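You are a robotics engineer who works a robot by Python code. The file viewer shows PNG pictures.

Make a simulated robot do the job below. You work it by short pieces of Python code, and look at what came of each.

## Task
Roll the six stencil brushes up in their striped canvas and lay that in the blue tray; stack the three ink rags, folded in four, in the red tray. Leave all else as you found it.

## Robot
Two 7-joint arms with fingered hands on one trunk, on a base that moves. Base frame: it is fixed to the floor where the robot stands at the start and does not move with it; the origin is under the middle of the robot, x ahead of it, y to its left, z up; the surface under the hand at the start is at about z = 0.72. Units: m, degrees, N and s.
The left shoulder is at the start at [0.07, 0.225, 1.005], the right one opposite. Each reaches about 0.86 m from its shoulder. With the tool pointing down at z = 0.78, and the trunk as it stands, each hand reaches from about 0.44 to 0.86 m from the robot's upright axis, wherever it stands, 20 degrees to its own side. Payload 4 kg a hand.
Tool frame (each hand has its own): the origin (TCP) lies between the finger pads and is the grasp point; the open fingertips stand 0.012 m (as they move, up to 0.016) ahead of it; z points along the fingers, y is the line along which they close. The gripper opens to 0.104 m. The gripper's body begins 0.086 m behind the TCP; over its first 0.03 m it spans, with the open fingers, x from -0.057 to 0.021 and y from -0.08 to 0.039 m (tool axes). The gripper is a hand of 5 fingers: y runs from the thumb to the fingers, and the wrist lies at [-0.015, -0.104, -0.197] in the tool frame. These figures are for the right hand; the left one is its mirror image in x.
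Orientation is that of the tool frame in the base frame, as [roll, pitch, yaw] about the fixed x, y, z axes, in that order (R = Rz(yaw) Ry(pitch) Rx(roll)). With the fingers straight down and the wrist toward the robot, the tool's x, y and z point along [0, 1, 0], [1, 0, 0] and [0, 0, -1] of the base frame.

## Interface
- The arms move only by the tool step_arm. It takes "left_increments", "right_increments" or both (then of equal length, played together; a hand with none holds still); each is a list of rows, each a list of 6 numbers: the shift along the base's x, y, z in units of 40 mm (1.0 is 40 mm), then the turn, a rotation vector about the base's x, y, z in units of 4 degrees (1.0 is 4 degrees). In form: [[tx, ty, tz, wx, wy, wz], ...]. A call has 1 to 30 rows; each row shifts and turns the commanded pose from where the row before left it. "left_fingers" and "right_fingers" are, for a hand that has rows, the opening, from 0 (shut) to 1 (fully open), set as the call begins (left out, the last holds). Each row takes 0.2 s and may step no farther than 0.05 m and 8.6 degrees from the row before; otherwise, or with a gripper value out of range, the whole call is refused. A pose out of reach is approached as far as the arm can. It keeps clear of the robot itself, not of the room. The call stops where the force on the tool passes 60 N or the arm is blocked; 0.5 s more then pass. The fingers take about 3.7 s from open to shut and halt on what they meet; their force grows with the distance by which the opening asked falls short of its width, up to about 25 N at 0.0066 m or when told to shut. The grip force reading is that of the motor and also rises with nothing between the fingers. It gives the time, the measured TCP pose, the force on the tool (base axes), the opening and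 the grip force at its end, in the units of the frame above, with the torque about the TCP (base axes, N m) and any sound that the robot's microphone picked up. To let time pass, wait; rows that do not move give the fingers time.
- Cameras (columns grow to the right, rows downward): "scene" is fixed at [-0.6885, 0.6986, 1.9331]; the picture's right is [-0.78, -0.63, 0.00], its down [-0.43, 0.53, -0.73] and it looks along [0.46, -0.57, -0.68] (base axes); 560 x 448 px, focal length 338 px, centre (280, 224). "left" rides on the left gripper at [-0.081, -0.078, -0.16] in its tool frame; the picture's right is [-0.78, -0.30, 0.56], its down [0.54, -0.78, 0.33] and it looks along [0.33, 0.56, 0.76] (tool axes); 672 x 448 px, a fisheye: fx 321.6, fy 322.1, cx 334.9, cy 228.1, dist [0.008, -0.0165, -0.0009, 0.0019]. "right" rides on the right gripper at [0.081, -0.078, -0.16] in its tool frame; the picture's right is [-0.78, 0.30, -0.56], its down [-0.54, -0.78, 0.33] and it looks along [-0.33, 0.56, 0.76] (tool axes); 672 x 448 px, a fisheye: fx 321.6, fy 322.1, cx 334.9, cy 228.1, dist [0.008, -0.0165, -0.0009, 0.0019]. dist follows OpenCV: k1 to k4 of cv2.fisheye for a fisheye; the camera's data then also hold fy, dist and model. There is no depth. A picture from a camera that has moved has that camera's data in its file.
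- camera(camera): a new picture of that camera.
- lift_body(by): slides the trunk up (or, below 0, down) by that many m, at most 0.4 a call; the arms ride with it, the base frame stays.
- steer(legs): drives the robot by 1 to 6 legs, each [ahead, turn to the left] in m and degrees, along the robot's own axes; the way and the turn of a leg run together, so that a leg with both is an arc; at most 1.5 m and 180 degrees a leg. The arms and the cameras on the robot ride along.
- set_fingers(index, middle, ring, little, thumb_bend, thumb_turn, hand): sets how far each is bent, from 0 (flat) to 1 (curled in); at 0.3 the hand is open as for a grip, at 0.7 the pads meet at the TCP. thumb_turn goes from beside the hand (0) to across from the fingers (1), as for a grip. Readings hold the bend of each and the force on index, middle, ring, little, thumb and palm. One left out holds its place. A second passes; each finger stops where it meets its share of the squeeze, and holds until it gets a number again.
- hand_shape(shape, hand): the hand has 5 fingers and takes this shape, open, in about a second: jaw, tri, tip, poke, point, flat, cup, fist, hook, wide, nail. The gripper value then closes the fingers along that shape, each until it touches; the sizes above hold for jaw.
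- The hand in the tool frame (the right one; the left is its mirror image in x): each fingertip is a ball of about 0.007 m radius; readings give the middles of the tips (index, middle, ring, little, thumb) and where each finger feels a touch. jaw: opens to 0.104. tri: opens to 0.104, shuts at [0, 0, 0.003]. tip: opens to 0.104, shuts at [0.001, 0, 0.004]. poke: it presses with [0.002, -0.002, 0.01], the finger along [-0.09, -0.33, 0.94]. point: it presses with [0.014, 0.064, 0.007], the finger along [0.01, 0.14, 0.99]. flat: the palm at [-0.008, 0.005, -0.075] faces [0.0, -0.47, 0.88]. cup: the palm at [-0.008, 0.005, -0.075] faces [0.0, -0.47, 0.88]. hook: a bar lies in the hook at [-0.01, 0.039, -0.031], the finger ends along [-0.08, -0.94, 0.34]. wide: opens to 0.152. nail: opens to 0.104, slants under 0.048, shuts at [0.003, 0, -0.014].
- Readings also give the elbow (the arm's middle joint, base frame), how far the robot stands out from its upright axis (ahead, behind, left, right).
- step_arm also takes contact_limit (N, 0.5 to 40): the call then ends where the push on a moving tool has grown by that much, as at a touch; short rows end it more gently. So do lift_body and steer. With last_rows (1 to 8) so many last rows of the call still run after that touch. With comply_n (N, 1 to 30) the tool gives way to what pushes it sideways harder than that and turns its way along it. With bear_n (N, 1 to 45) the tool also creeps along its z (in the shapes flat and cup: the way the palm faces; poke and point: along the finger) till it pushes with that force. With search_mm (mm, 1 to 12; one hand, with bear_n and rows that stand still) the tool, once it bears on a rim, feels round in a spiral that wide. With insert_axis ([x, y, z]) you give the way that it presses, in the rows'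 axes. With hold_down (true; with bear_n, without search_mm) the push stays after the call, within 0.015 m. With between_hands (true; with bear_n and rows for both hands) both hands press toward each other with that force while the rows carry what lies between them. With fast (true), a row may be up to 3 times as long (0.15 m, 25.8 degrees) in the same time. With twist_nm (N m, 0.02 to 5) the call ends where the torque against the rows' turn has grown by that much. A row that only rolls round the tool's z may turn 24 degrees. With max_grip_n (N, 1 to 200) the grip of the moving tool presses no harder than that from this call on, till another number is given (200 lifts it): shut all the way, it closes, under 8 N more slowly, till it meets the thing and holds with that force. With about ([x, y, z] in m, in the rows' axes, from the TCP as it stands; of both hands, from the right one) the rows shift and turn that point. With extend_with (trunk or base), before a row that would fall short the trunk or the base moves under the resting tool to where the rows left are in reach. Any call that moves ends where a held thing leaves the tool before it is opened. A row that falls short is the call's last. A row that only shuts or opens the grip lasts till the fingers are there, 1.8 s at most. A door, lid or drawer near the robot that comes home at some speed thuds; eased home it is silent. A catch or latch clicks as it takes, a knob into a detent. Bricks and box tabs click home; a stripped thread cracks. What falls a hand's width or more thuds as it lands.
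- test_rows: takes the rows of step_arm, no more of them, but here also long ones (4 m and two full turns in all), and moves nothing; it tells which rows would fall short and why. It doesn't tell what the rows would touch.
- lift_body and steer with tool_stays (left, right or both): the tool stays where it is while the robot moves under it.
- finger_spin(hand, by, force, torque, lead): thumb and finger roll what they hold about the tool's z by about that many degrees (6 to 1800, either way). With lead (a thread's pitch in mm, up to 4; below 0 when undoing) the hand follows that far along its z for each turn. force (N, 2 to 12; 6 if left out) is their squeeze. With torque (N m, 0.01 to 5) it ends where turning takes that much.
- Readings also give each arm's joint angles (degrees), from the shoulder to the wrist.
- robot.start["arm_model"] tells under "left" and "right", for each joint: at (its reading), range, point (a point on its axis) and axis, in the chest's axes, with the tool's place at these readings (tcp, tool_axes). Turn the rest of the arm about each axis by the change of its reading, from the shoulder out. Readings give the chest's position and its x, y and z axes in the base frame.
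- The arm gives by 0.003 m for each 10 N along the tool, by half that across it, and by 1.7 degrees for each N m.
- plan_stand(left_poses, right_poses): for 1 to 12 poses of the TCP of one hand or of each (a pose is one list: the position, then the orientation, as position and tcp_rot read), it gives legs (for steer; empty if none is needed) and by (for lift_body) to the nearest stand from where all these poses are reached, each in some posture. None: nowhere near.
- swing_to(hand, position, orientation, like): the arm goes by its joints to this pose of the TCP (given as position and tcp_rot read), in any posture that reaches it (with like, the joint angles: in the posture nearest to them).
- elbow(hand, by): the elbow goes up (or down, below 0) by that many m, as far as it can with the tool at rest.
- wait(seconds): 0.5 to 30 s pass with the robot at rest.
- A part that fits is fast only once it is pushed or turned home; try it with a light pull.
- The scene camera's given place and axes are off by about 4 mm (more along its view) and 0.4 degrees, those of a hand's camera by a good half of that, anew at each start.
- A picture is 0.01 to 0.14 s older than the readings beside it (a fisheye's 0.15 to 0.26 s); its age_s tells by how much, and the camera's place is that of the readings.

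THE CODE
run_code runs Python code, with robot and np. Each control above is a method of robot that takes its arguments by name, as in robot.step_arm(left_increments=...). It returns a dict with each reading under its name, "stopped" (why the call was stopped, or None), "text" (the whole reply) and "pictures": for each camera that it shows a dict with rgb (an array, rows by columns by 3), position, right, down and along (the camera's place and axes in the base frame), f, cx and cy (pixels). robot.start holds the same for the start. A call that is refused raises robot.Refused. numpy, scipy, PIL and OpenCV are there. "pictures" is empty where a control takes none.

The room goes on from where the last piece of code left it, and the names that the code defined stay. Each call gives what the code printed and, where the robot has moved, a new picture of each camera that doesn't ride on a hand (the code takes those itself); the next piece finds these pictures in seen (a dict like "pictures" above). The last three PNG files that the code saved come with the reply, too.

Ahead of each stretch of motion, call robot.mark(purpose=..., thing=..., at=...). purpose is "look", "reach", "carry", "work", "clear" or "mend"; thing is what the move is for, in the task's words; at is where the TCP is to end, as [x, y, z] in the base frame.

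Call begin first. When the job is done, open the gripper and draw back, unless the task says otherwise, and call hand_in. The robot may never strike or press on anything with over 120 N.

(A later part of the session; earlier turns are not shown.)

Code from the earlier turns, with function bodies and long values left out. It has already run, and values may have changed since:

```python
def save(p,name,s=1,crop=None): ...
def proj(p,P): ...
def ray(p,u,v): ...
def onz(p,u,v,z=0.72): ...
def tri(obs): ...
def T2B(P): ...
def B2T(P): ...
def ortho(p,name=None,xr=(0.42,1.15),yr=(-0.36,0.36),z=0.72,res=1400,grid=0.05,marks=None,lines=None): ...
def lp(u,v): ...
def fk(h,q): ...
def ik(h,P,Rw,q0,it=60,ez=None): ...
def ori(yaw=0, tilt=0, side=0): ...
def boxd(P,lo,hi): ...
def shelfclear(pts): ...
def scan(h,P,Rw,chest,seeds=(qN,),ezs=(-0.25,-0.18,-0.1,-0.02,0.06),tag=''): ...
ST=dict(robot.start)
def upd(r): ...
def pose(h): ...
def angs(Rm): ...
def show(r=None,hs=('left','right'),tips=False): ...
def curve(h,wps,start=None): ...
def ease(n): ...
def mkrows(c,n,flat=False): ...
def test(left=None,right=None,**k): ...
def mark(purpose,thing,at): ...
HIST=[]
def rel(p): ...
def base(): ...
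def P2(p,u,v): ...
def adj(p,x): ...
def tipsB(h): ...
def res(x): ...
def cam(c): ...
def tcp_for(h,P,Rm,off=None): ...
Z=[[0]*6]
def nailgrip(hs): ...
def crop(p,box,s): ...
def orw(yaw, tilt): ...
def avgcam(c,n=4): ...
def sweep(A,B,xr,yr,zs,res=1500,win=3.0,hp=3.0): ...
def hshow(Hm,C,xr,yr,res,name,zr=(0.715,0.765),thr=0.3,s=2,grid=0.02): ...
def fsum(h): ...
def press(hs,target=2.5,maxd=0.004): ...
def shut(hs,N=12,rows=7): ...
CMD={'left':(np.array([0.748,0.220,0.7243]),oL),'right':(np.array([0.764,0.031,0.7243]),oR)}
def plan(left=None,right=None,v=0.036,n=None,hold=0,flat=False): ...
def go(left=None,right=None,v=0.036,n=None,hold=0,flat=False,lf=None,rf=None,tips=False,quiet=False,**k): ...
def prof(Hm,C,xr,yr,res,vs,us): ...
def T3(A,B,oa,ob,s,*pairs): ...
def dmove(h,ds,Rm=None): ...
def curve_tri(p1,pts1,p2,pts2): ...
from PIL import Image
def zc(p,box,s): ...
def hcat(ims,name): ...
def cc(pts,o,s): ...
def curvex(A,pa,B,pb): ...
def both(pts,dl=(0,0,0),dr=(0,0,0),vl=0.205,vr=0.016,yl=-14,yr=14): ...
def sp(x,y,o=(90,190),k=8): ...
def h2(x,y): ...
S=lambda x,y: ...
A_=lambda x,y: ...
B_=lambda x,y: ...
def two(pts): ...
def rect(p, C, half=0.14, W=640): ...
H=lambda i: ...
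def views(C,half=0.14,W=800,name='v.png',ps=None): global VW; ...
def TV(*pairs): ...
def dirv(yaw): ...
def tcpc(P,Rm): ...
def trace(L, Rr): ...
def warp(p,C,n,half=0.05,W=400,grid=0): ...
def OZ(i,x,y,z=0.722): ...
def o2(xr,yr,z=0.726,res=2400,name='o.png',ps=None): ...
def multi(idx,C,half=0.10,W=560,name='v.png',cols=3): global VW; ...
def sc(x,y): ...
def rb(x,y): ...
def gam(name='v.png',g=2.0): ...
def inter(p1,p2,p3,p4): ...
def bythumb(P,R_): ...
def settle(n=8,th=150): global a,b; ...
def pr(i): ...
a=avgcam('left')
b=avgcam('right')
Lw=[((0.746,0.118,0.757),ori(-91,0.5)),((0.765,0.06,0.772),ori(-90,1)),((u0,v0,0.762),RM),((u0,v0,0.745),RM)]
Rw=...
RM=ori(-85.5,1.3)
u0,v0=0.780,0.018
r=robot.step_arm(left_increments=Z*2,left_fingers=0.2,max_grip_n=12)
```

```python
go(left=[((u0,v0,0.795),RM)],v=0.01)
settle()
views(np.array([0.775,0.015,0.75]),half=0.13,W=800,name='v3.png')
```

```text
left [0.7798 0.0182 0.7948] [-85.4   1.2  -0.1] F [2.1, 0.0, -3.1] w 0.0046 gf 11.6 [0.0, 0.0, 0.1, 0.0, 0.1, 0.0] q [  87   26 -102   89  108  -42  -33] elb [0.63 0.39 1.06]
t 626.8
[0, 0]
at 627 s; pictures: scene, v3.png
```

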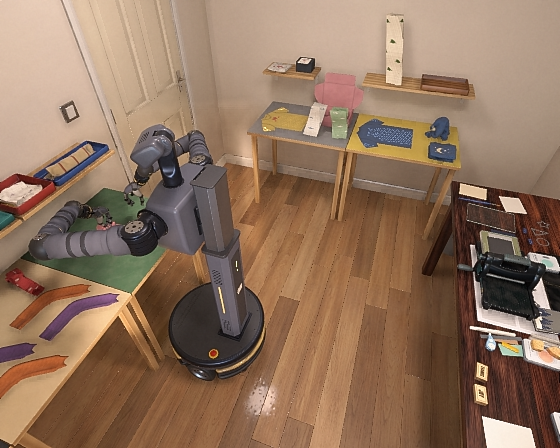

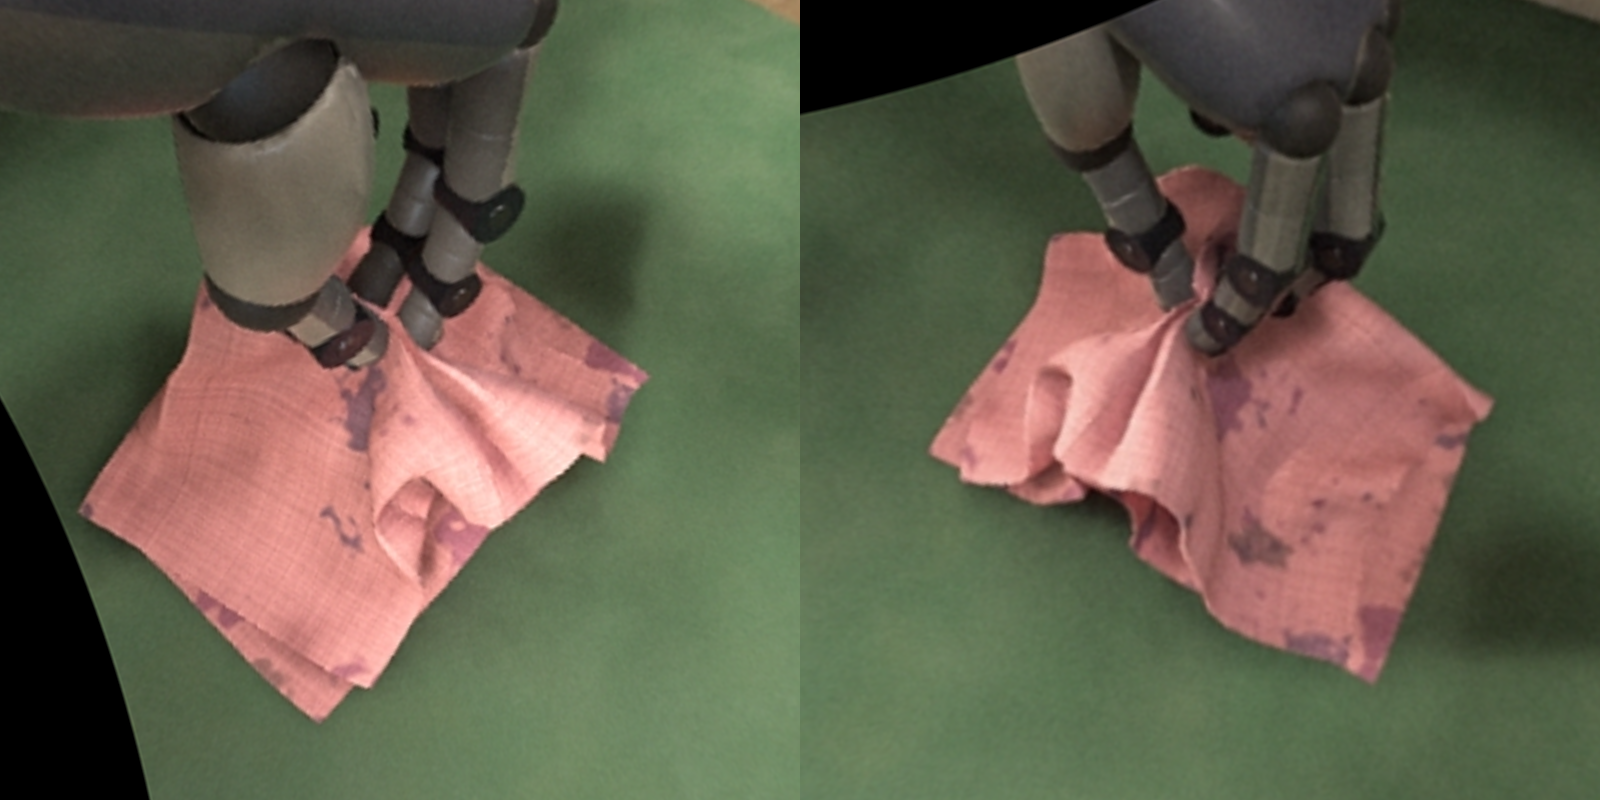

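```python
go(left=[((u0,v0,0.88),RM)],v=0.014)
settle()
hcat([Image.fromarray(a['rgb']),Image.fromarray(b['rgb'])],'raw.png')
views(np.array([0.778,0.018,0.82]),half=0.11,W=800,name='v3.png')
views(np.array([0.77,0.012,0.82]),half=0.11,W=700,name='h3.png',ps=pr(306))
```

```text
left [0.7801 0.0182 0.8799] [-85.4   1.1   0.3] F [3.2, -0.9, -1.1] w 0.0046 gf 11.7 [0.0, 0.0, 0.0, 0.1, 0.0, 0.0] q [ 95  28 -99  92 112 -49 -30] elb [0.63 0.39 1.11]
t 628.8
[141, 771] [0, 0]
at 630 s; pictures: scene, raw.png, v3.png, h3.png
```

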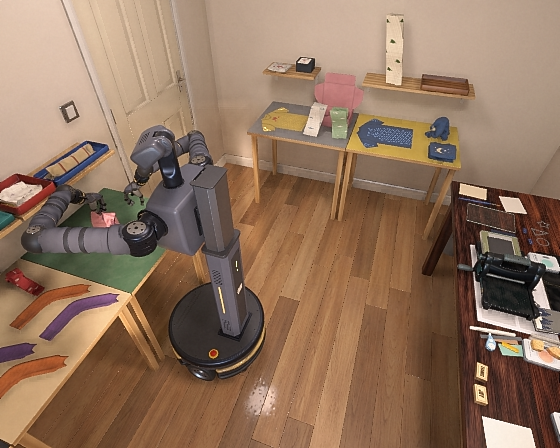

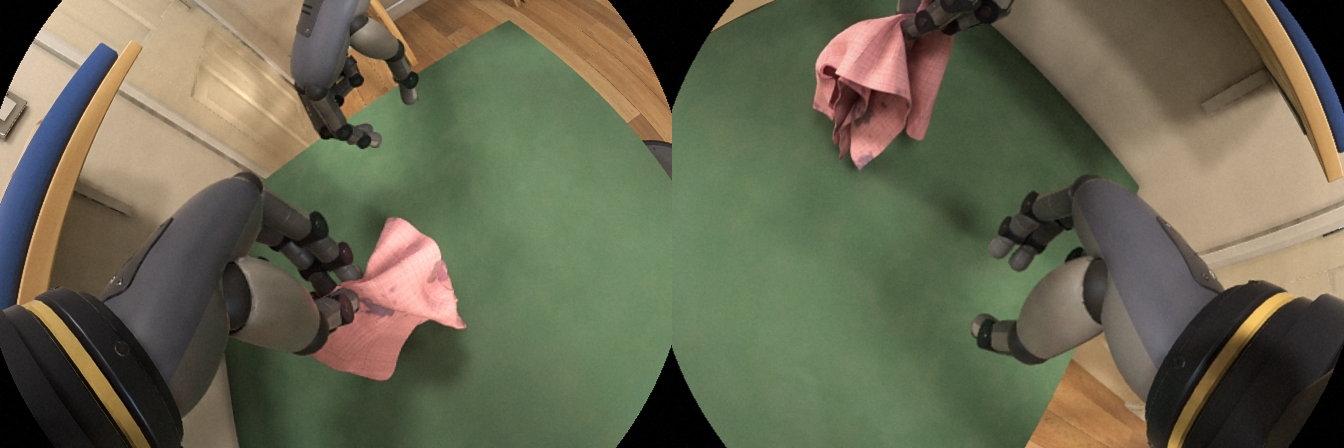

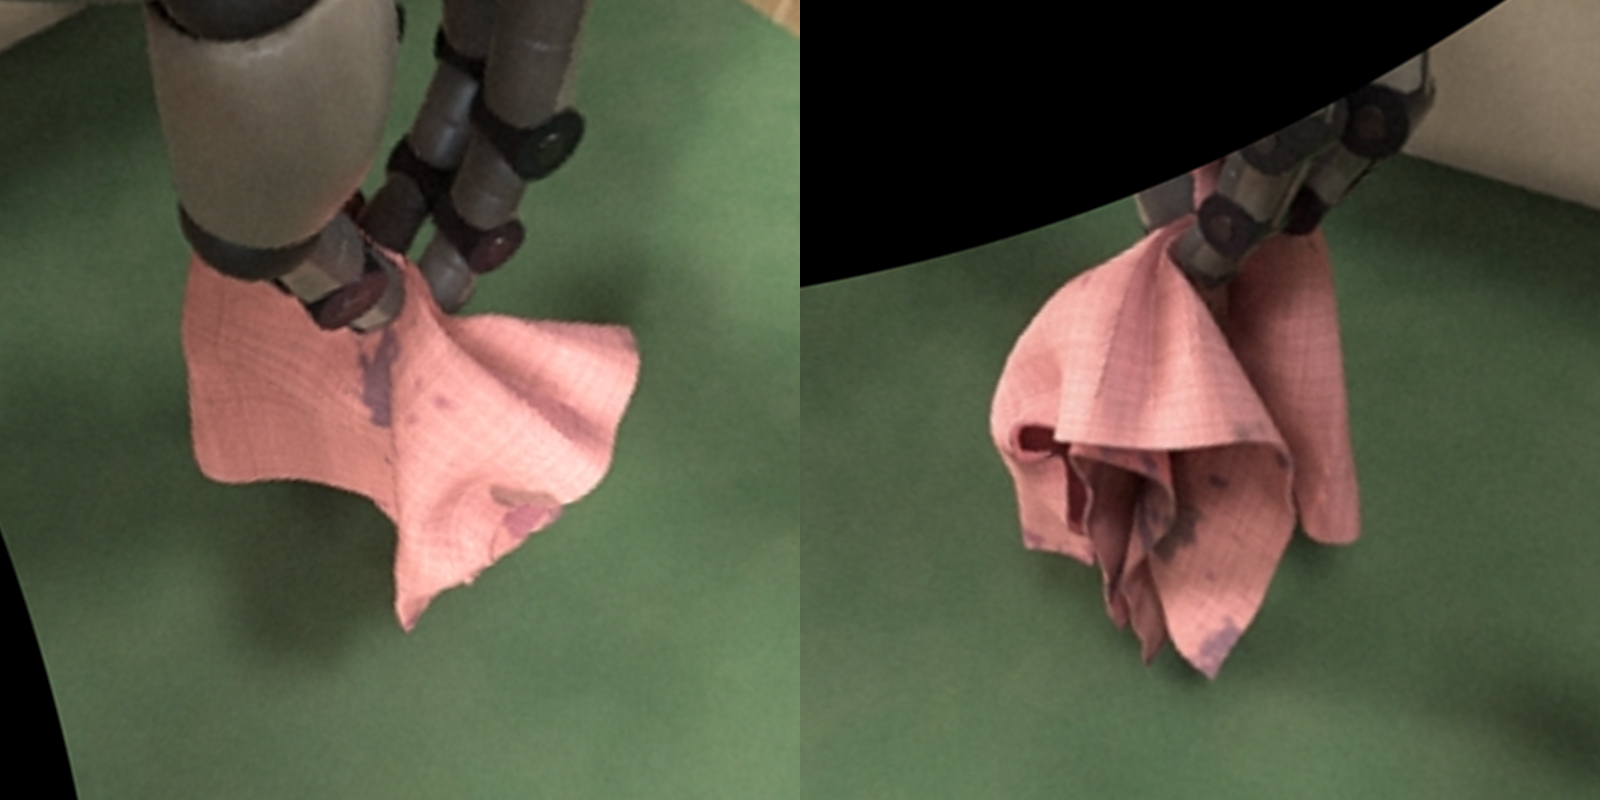

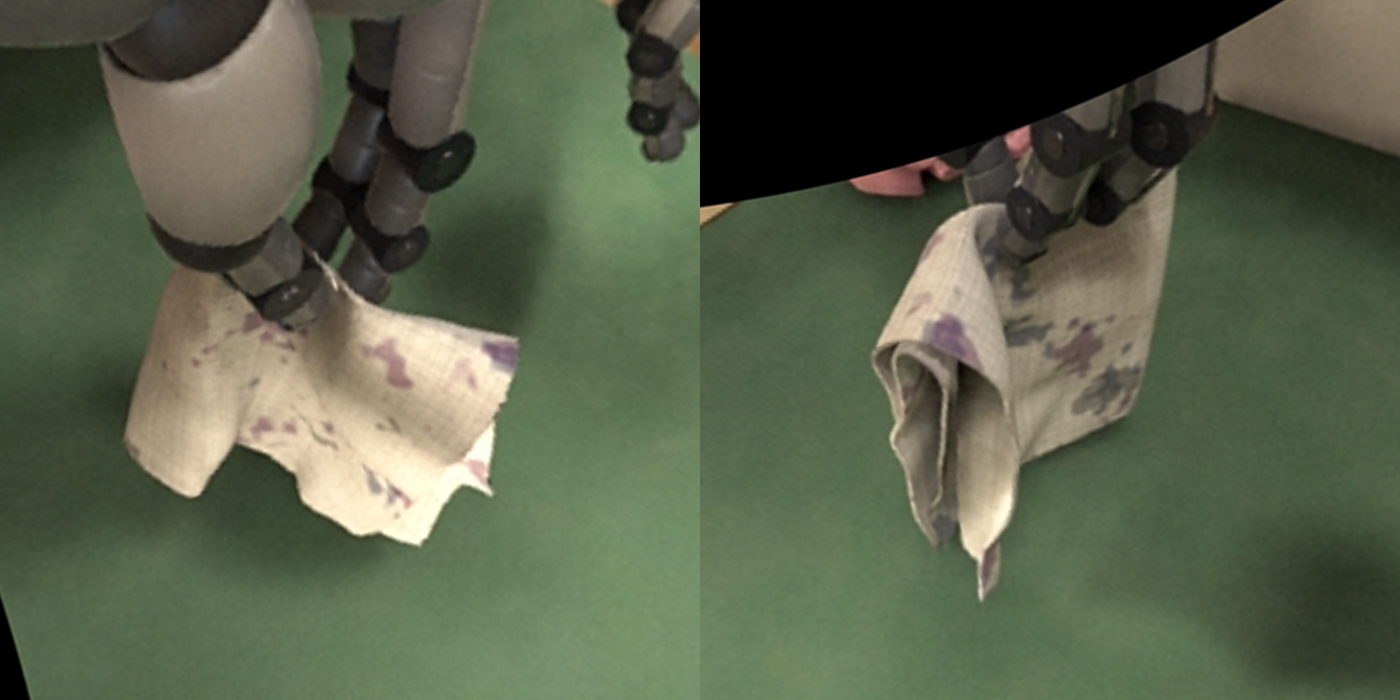

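```python
a=avgcam('left');b=avgcam('right')
views(np.array([0.755,0.022,0.815]),half=0.075,W=900,name='v3.png')
sc=robot.camera(camera='scene')['pictures']['scene']
Image.fromarray(sc['rgb'][185:250,70:145]).resize((900,780),Image.BICUBIC).save('s.png')
```

```text
at 630 s; pictures: v3.png, s.png
```

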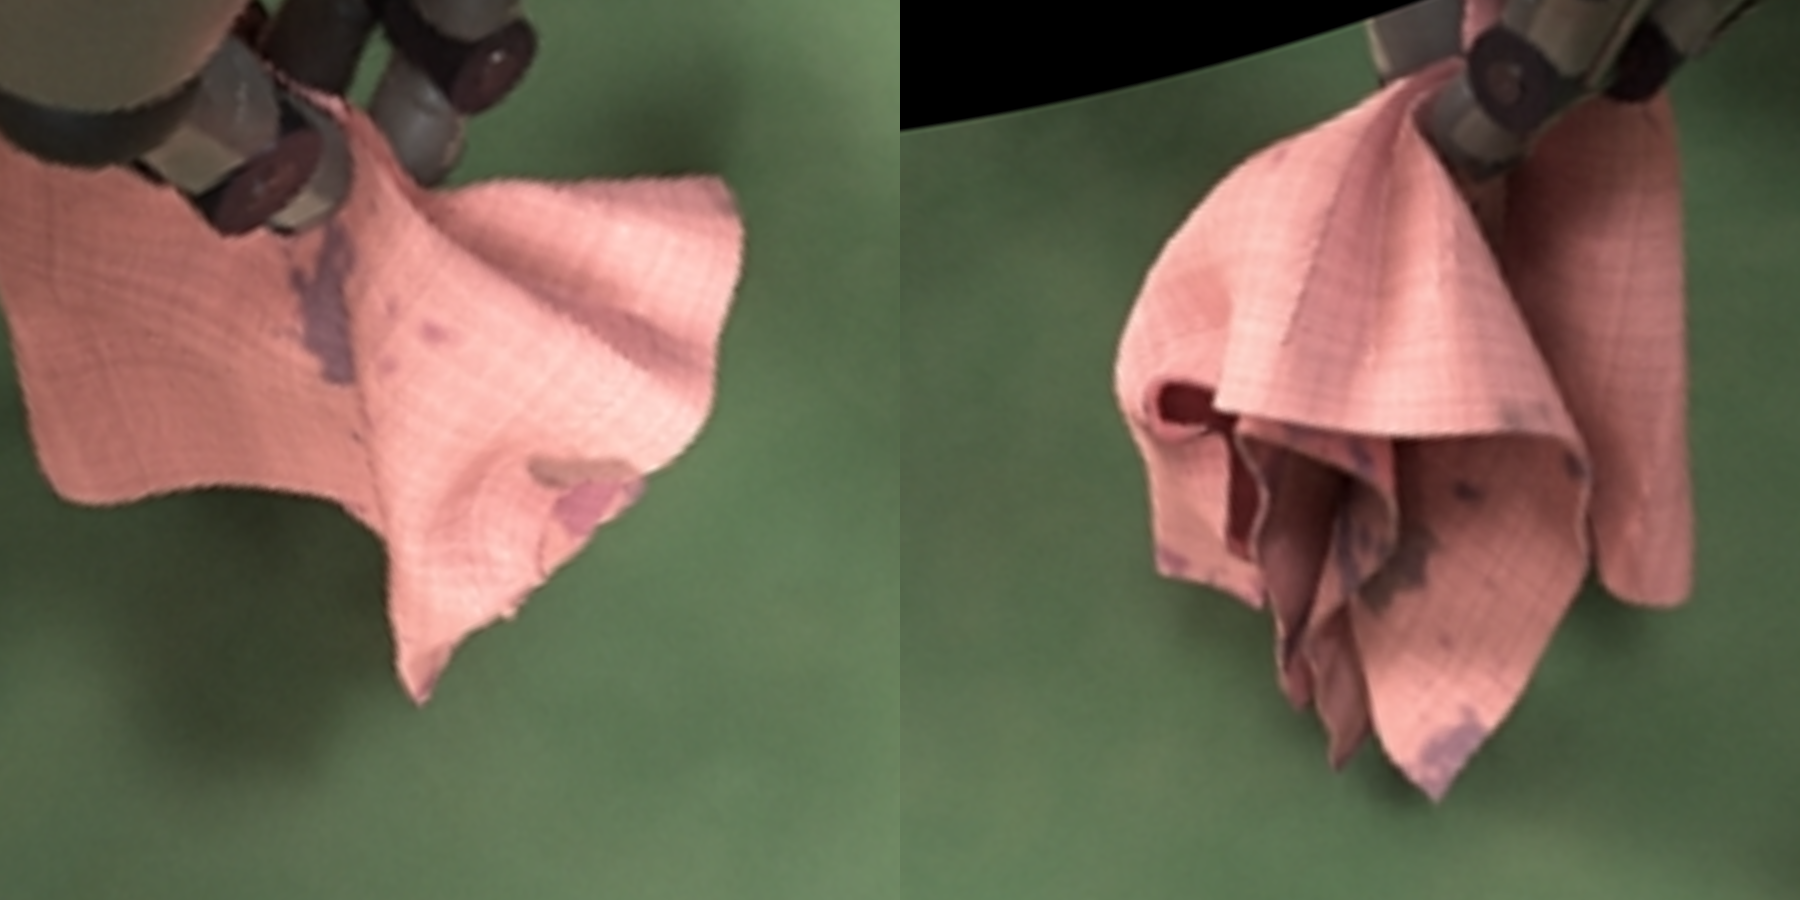

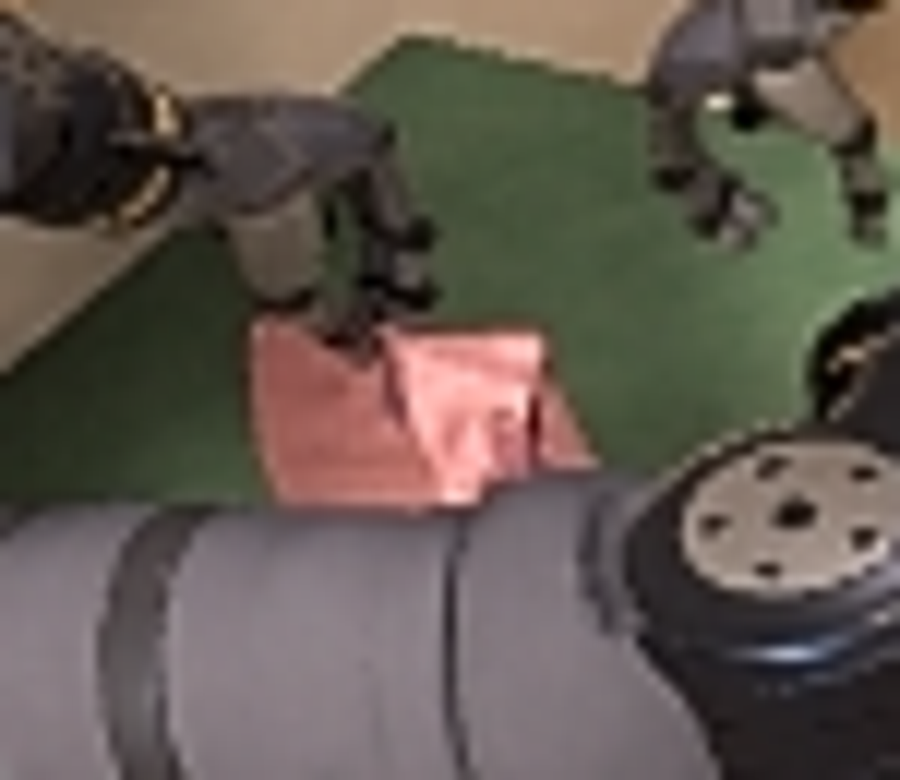

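```python
mark('carry','pink ink rag',(1.022,0.18,1.10))
r=robot.lift_body(by=0.26);upd(r);CMD.clear();show(r)
Lw=[((0.785,0.105,1.15),ori(-48,0.5)),((0.822,0.172,1.158),ori(-8,0))]
r=test(left=Lw,v=0.028)
if 'every row is in reach' in r['text']:
    go(left=Lw,v=0.028)
    settle()
    hcat([Image.fromarray(a['rgb']),Image.fromarray(b['rgb'])],'raw.png')
    views(np.array([0.87,0.175,1.09]),half=0.16,W=800,name='v3.png')
```

```text
left [0.7805 0.0182 1.1386] [-85.4   1.1   0.3] F [1.2, -0.2, 1.5] w 0.0046 gf 12.6 [0.0, 0.0, 0.0, 0.1, 0.0, 0.0] q [ 95  28 -98  91 111 -49 -29] elb [0.63 0.39 1.37]
right [ 0.7126 -0.1402  1.0889] [11.7 -3.1  0.1] F [0.1, 0.5, -1.0] w 0.0388 gf 0.1 [0.0, 0.0, 0.0, 0.0, 0.1, 0.0] q [  83   58  -93  131 -130   70 -112] elb [ 0.51 -0.46  1.32]
t 633.2
16 rows: every row is in reach
left [0.8219 0.1716 1.1588] [-8.2  0.2 -0.1] F [3.4, 1.3, -5.1] w 0.0026 gf 12.0 [0.1, 0.1, 0.1, 0.0, 0.0, 0.1] q [ 111   42 -114  111   65  -59   71] elb [0.57 0.47 1.43]
t 637.2
[202, 16] [110, 0]
at 639 s; pictures: scene, raw.png, v3.png
```

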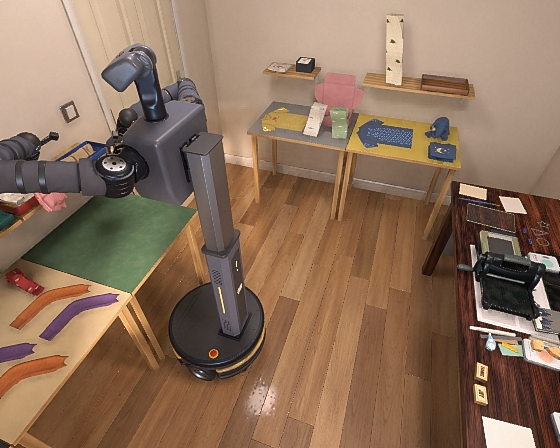

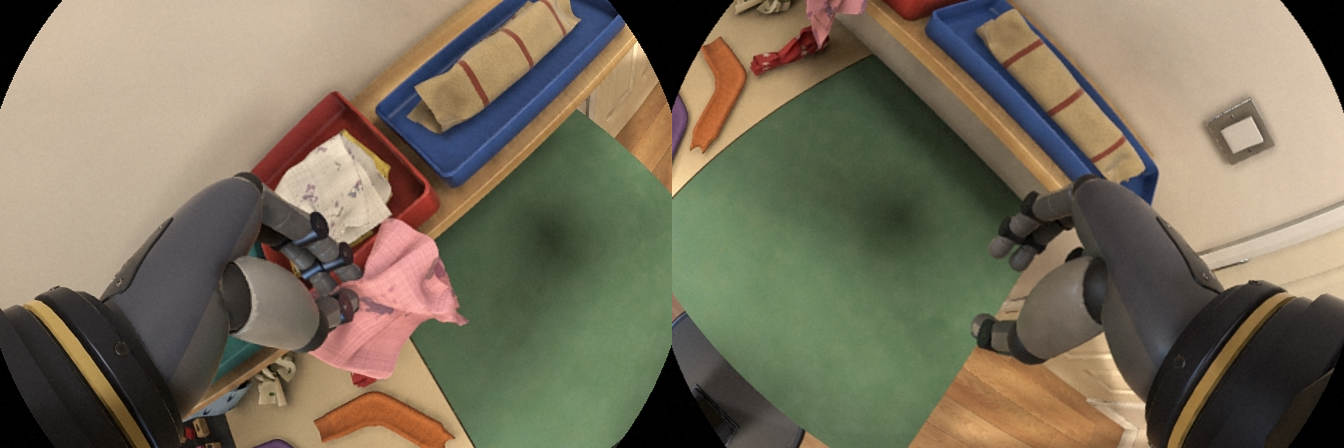

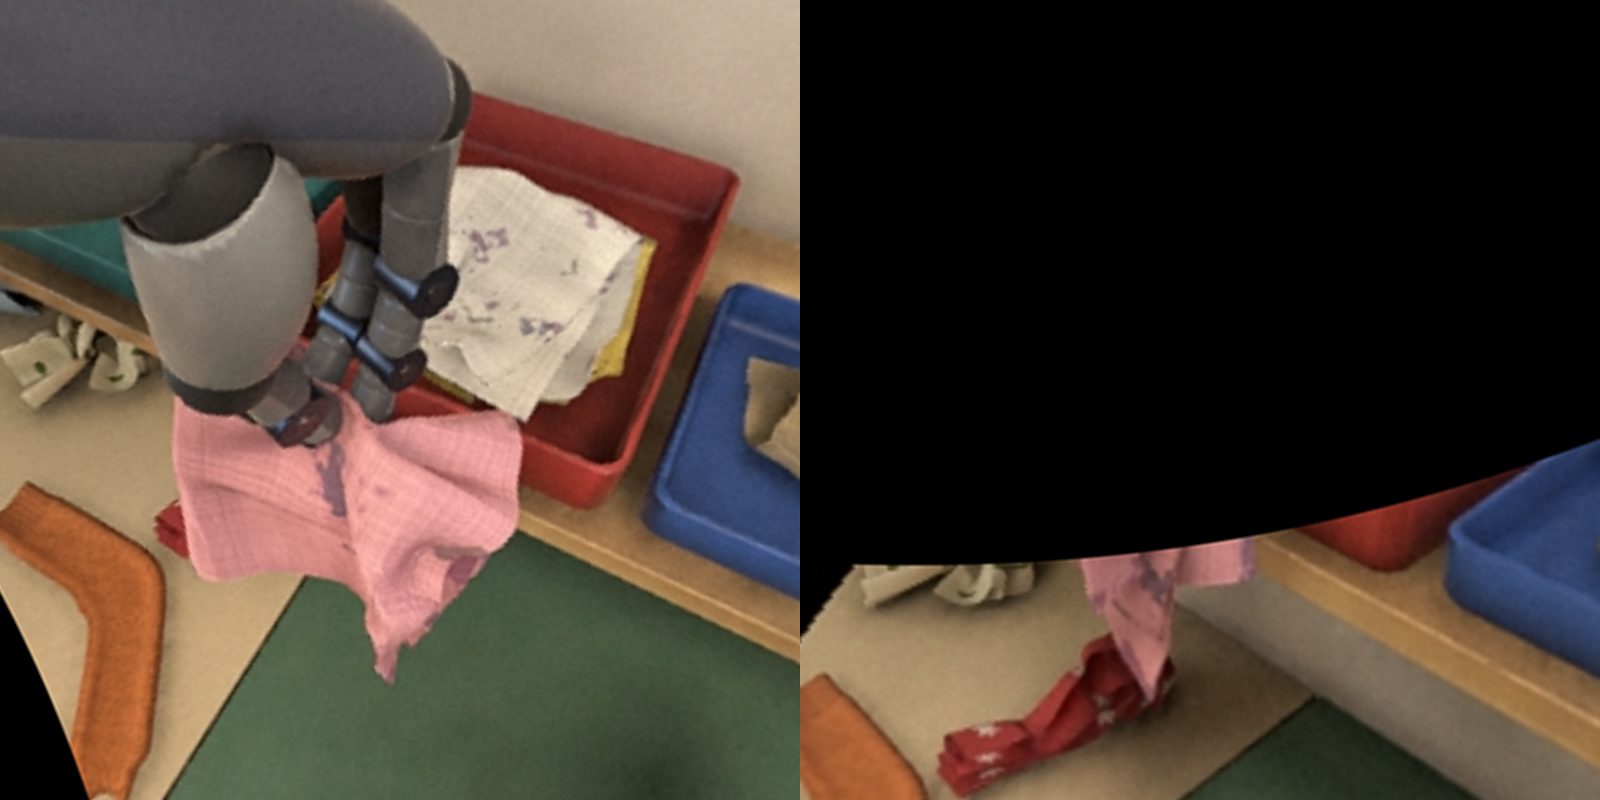

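```python
Lw=[((0.89,0.18,1.142),ori(0)),((0.95,0.18,1.132),ori(0)),((0.995,0.18,1.121),ori(0,-2)),((1.022,0.18,1.100),ori(0,-4))]
r=test(left=Lw,v=0.02)
if 'every row is in reach' in r['text']:
    go(left=Lw,v=0.02)
    settle();a=avgcam('left')
    Image.fromarray(a['rgb']).resize((1344,896),Image.BICUBIC).save('raw.png')
    o2((0.85,1.12),(0.05,0.30),z=1.085,res=3000,ps=(a,))
    views(np.array([0.97,0.175,1.085]),half=0.12,W=900,name='v3.png',ps=(a,))
```

```text
13 rows: every row is in reach
left [1.0216 0.1807 1.1003] [ 0.2 -4.   0.2] F [4.5, 1.6, -3.6] w 0.0025 gf 11.9 [0.0, 0.0, 0.0, 0.0, 0.1, 0.0] q [  92   15 -107   45   84  -52   37] elb [0.65 0.32 1.35]
t 641.6
[0, 0]
at 642 s; pictures: scene, raw.png, o.png, v3.png
```

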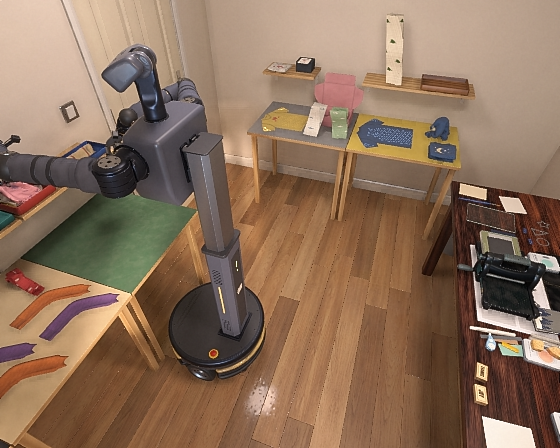

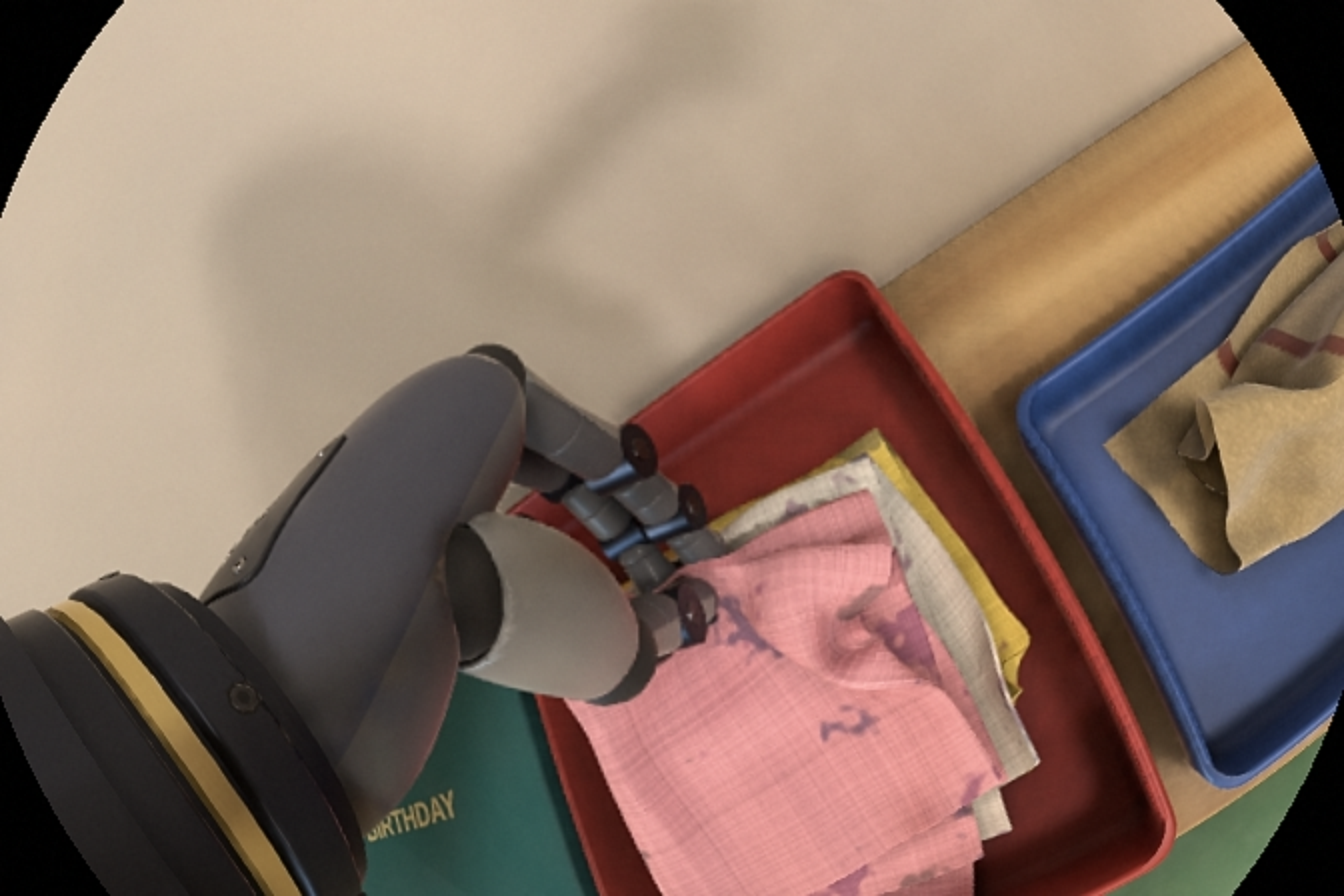

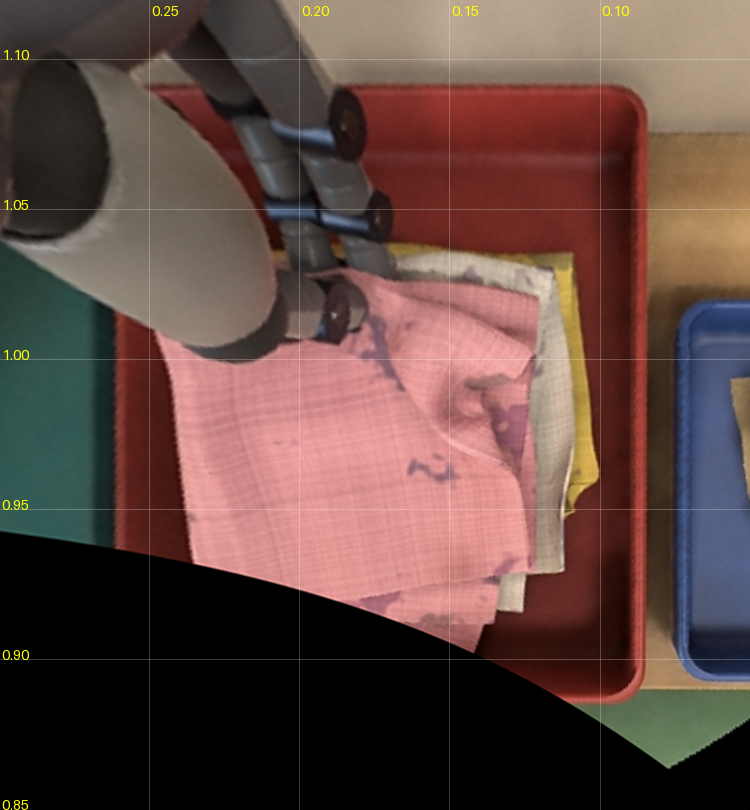

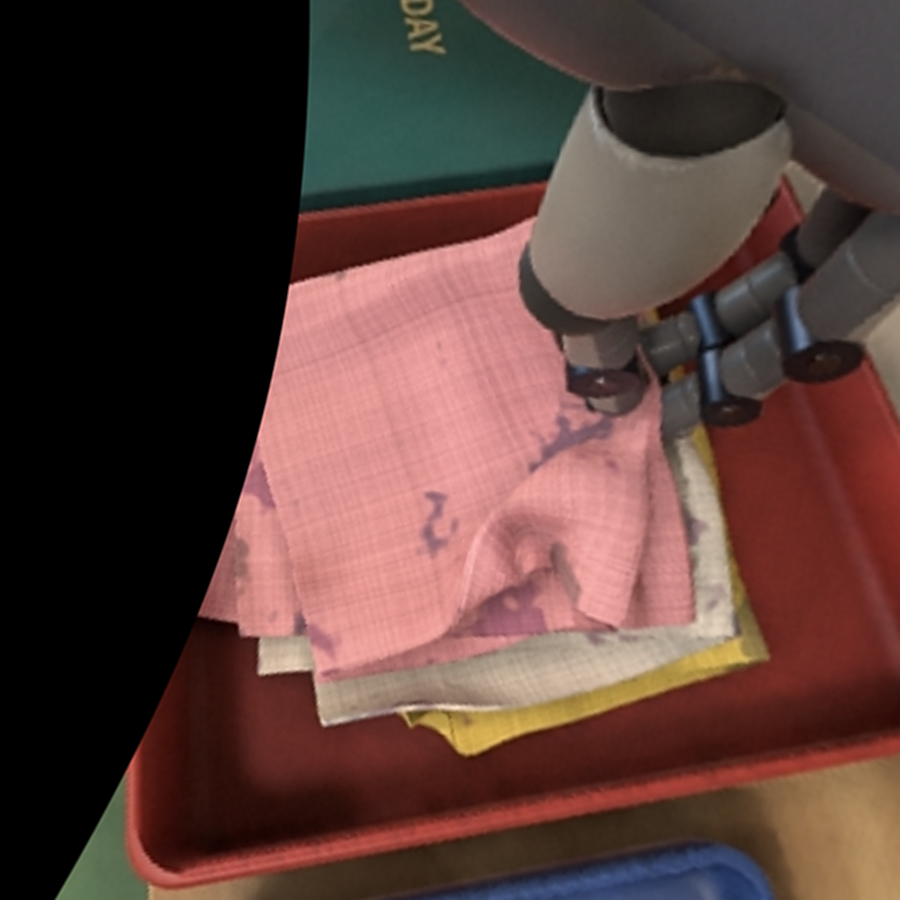

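```python
sc=avgcam('scene');b=avgcam('right')
Image.fromarray(sc['rgb'][160:235,0:80]).resize((960,900),Image.BICUBIC).save('s.png')
Image.fromarray(b['rgb'][0:120,150:350]).resize((1000,600),Image.BICUBIC).save('b.png')
```

```text
at 642 s; pictures: s.png, b.png
```

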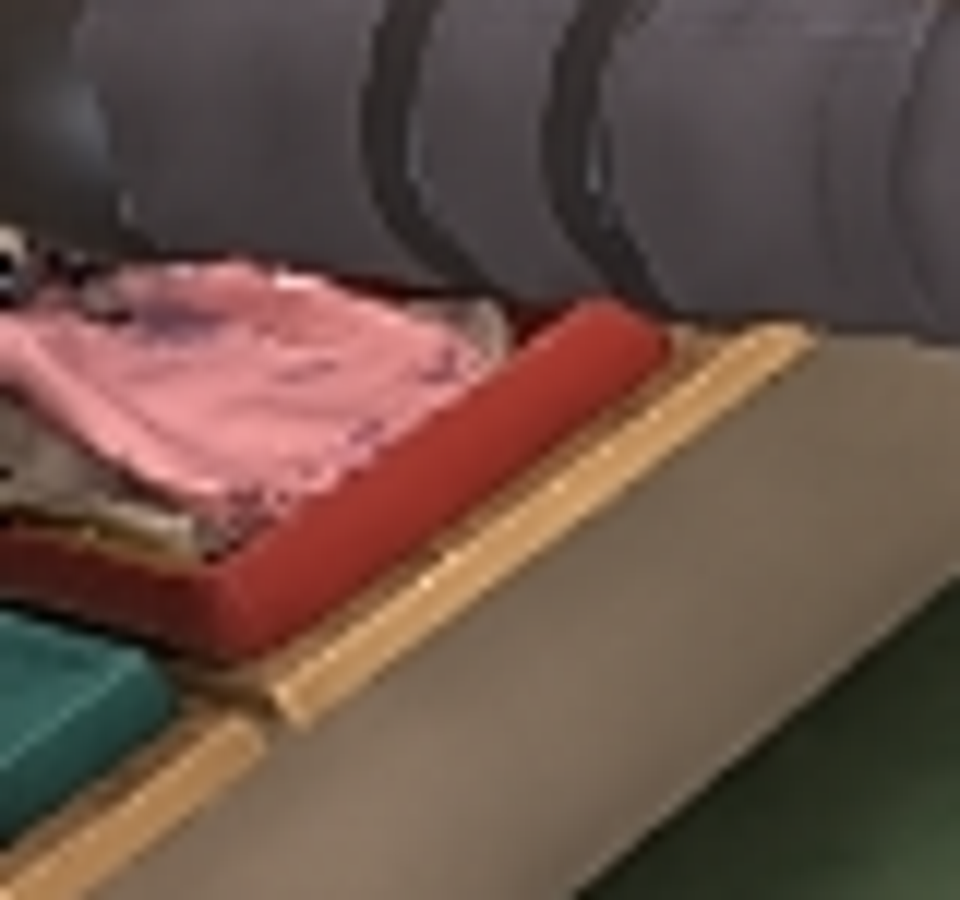

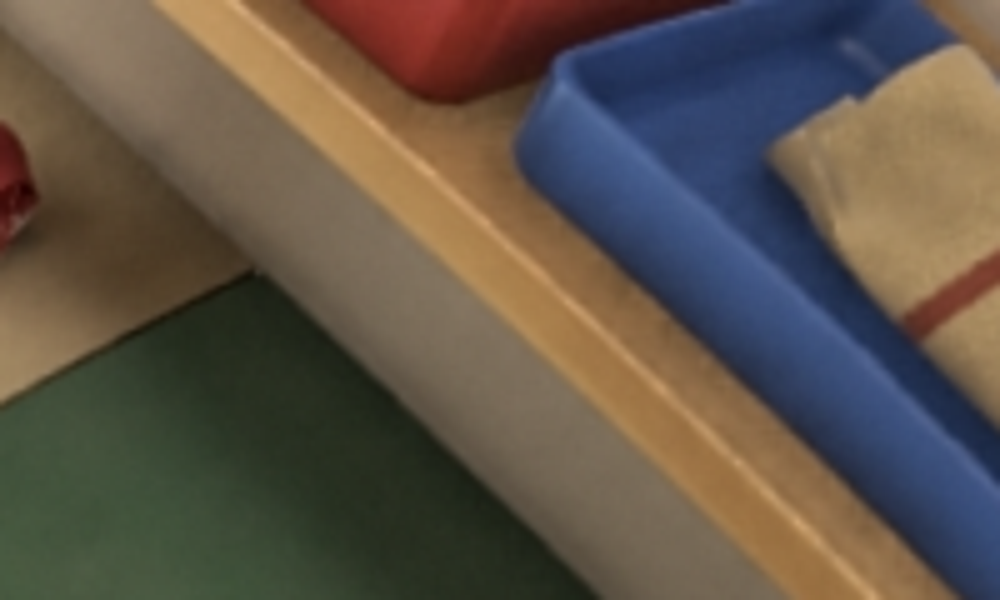

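```python
go(left=[((1.026,0.178,1.092),ori(0,-4))],n=2)
mark('clear','pink ink rag',(0.95,0.19,1.175))
r=robot.step_arm(left_increments=Z*2,left_fingers=0.31);show(r,['left'])
CMD.pop('left',None)
go(left=[((1.025,0.178,1.125),ori(0,-4)),((0.995,0.185,1.165),ori(0,-2)),((0.95,0.195,1.175),ori(0,0))],v=0.02)
settle();a=avgcam('left')
Image.fromarray(a['rgb']).resize((1344,896),Image.BICUBIC).save('raw.png')
o2((0.85,1.12),(0.05,0.30),z=1.08,res=3000,ps=(a,))
views(np.array([0.97,0.175,1.08]),half=0.12,W=900,name='v3.png',ps=(a,))
```

```text
left [1.026  0.1778 1.092 ] [ 0.2 -3.9  0.2] F [3.0, 4.3, -4.3] w 0.0025 gf 11.4 [0.1, 0.0, 0.1, 0.0, 0.1, 0.1] q [  91   14 -107   42   84  -52   36] elb [0.65 0.32 1.35]
t 642.5
left [1.0262 0.1777 1.0915] [ 0.2 -3.9  0.2] F [3.0, 3.8, -4.3] w 0.0316 gf 0.0 [0.0, 0.0, 0.0, 0.1, 0.0, 0.2] q [  91   13 -107   42   84  -51   36] elb [0.65 0.32 1.35]
t 643.6
left [0.9499 0.1942 1.1755] [-0.2 -0.1 -0.1] F [6.2, 2.1, -4.1] w 0.0317 gf 0.0 [0.0, 0.1, 0.1, 0.1, 0.0, 0.0] q [ 106   31 -111   79   76  -56   56] elb [0.61 0.41 1.42]
t 646.0
[0, 0]
at 646 s; pictures: scene, raw.png, o.png, v3.png
```

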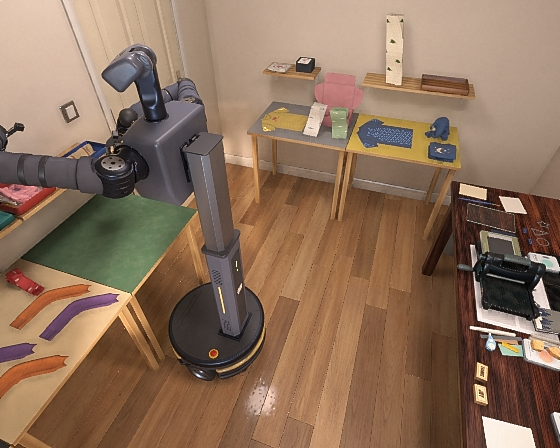

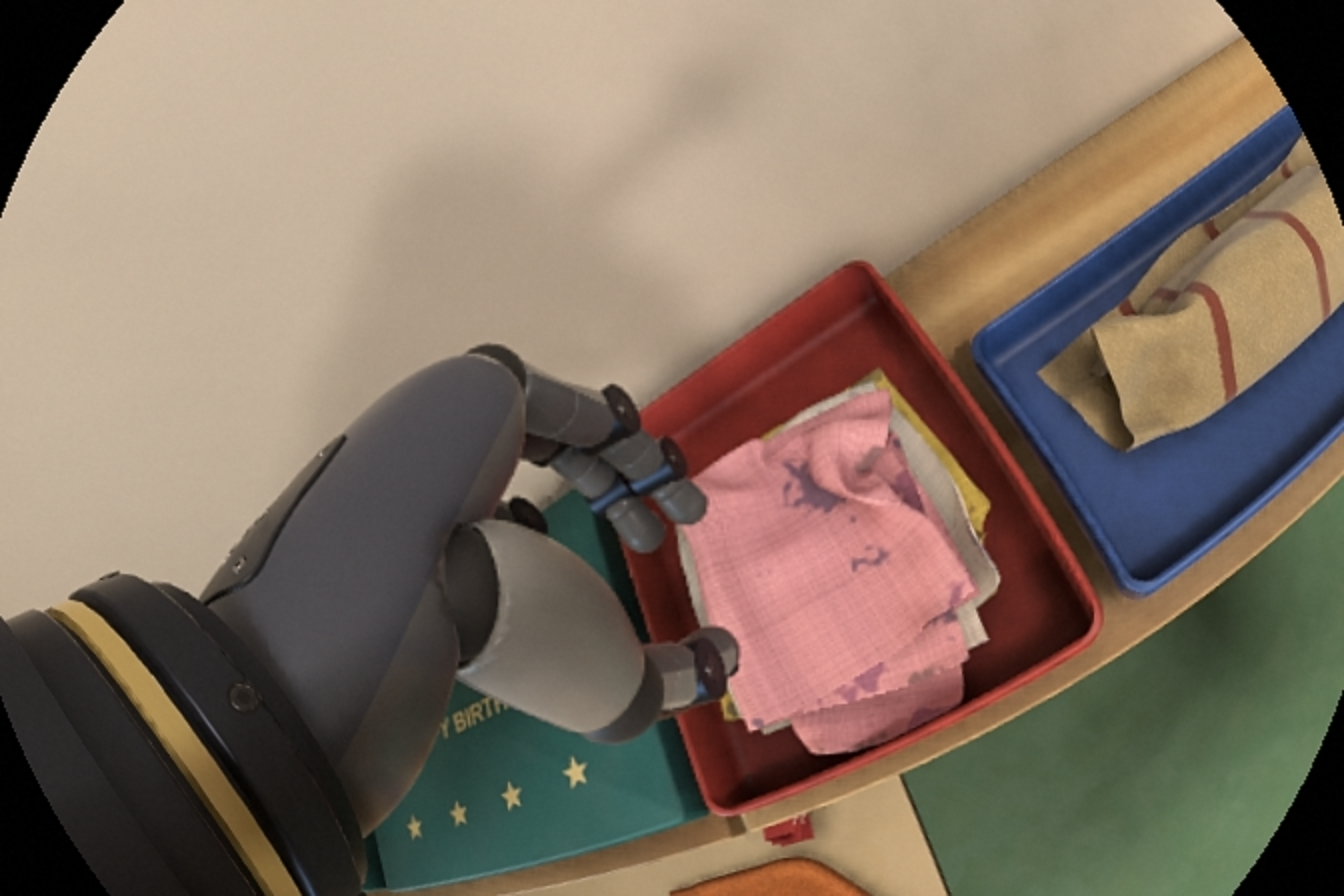

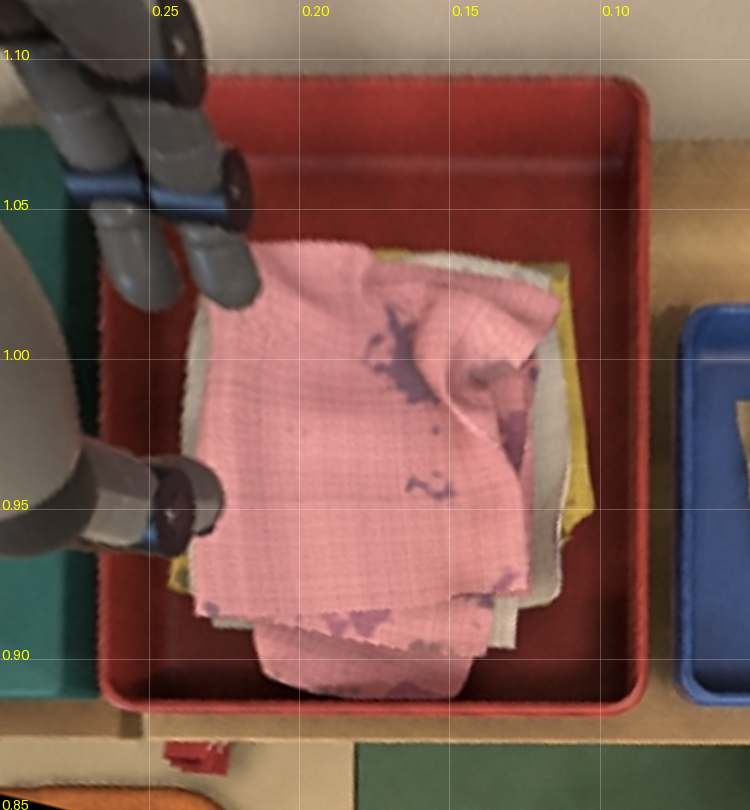

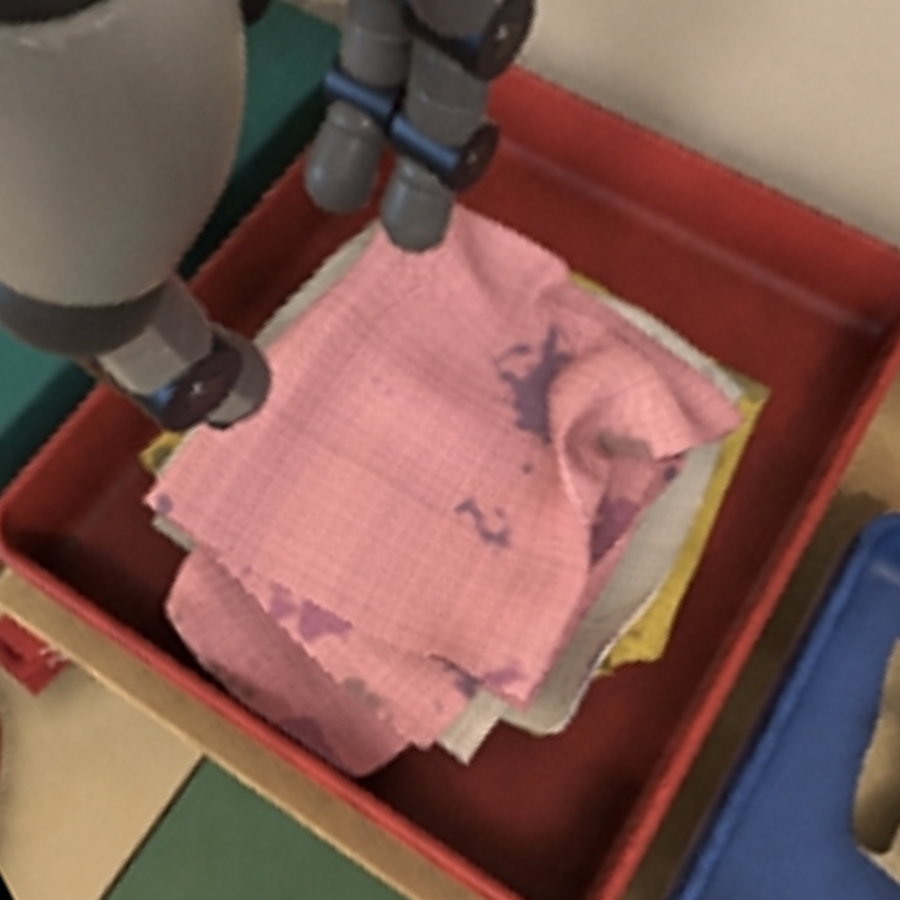

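```python
idx=[i for i,(c,p) in enumerate(HIST) if c=='left' and B2T(p['position'])[2]>1.2 and i>380]
print([(i,np.round(B2T(HIST[i][1]['position']),3).tolist()) for i in idx])
sc=avgcam('scene')
views(np.array([0.915,0.165,1.07]),half=0.06,W=900,name='v.png',ps=(a,))
views(np.array([0.99,0.15,1.08]),half=0.055,W=900,name='v2.png',ps=(a,))
Image.fromarray(sc['rgb'][160:235,0:80]).resize((960,900),Image.BICUBIC).save('s.png')
```

```text
[(404, [0.735, 0.103, 1.316]), (406, [0.957, 0.099, 1.262]), (408, [0.957, 0.099, 1.262]), (411, [0.874, 0.114, 1.334]), (413, [0.874, 0.114, 1.334])]
at 646 s; pictures: v.png, v2.png, s.png
```

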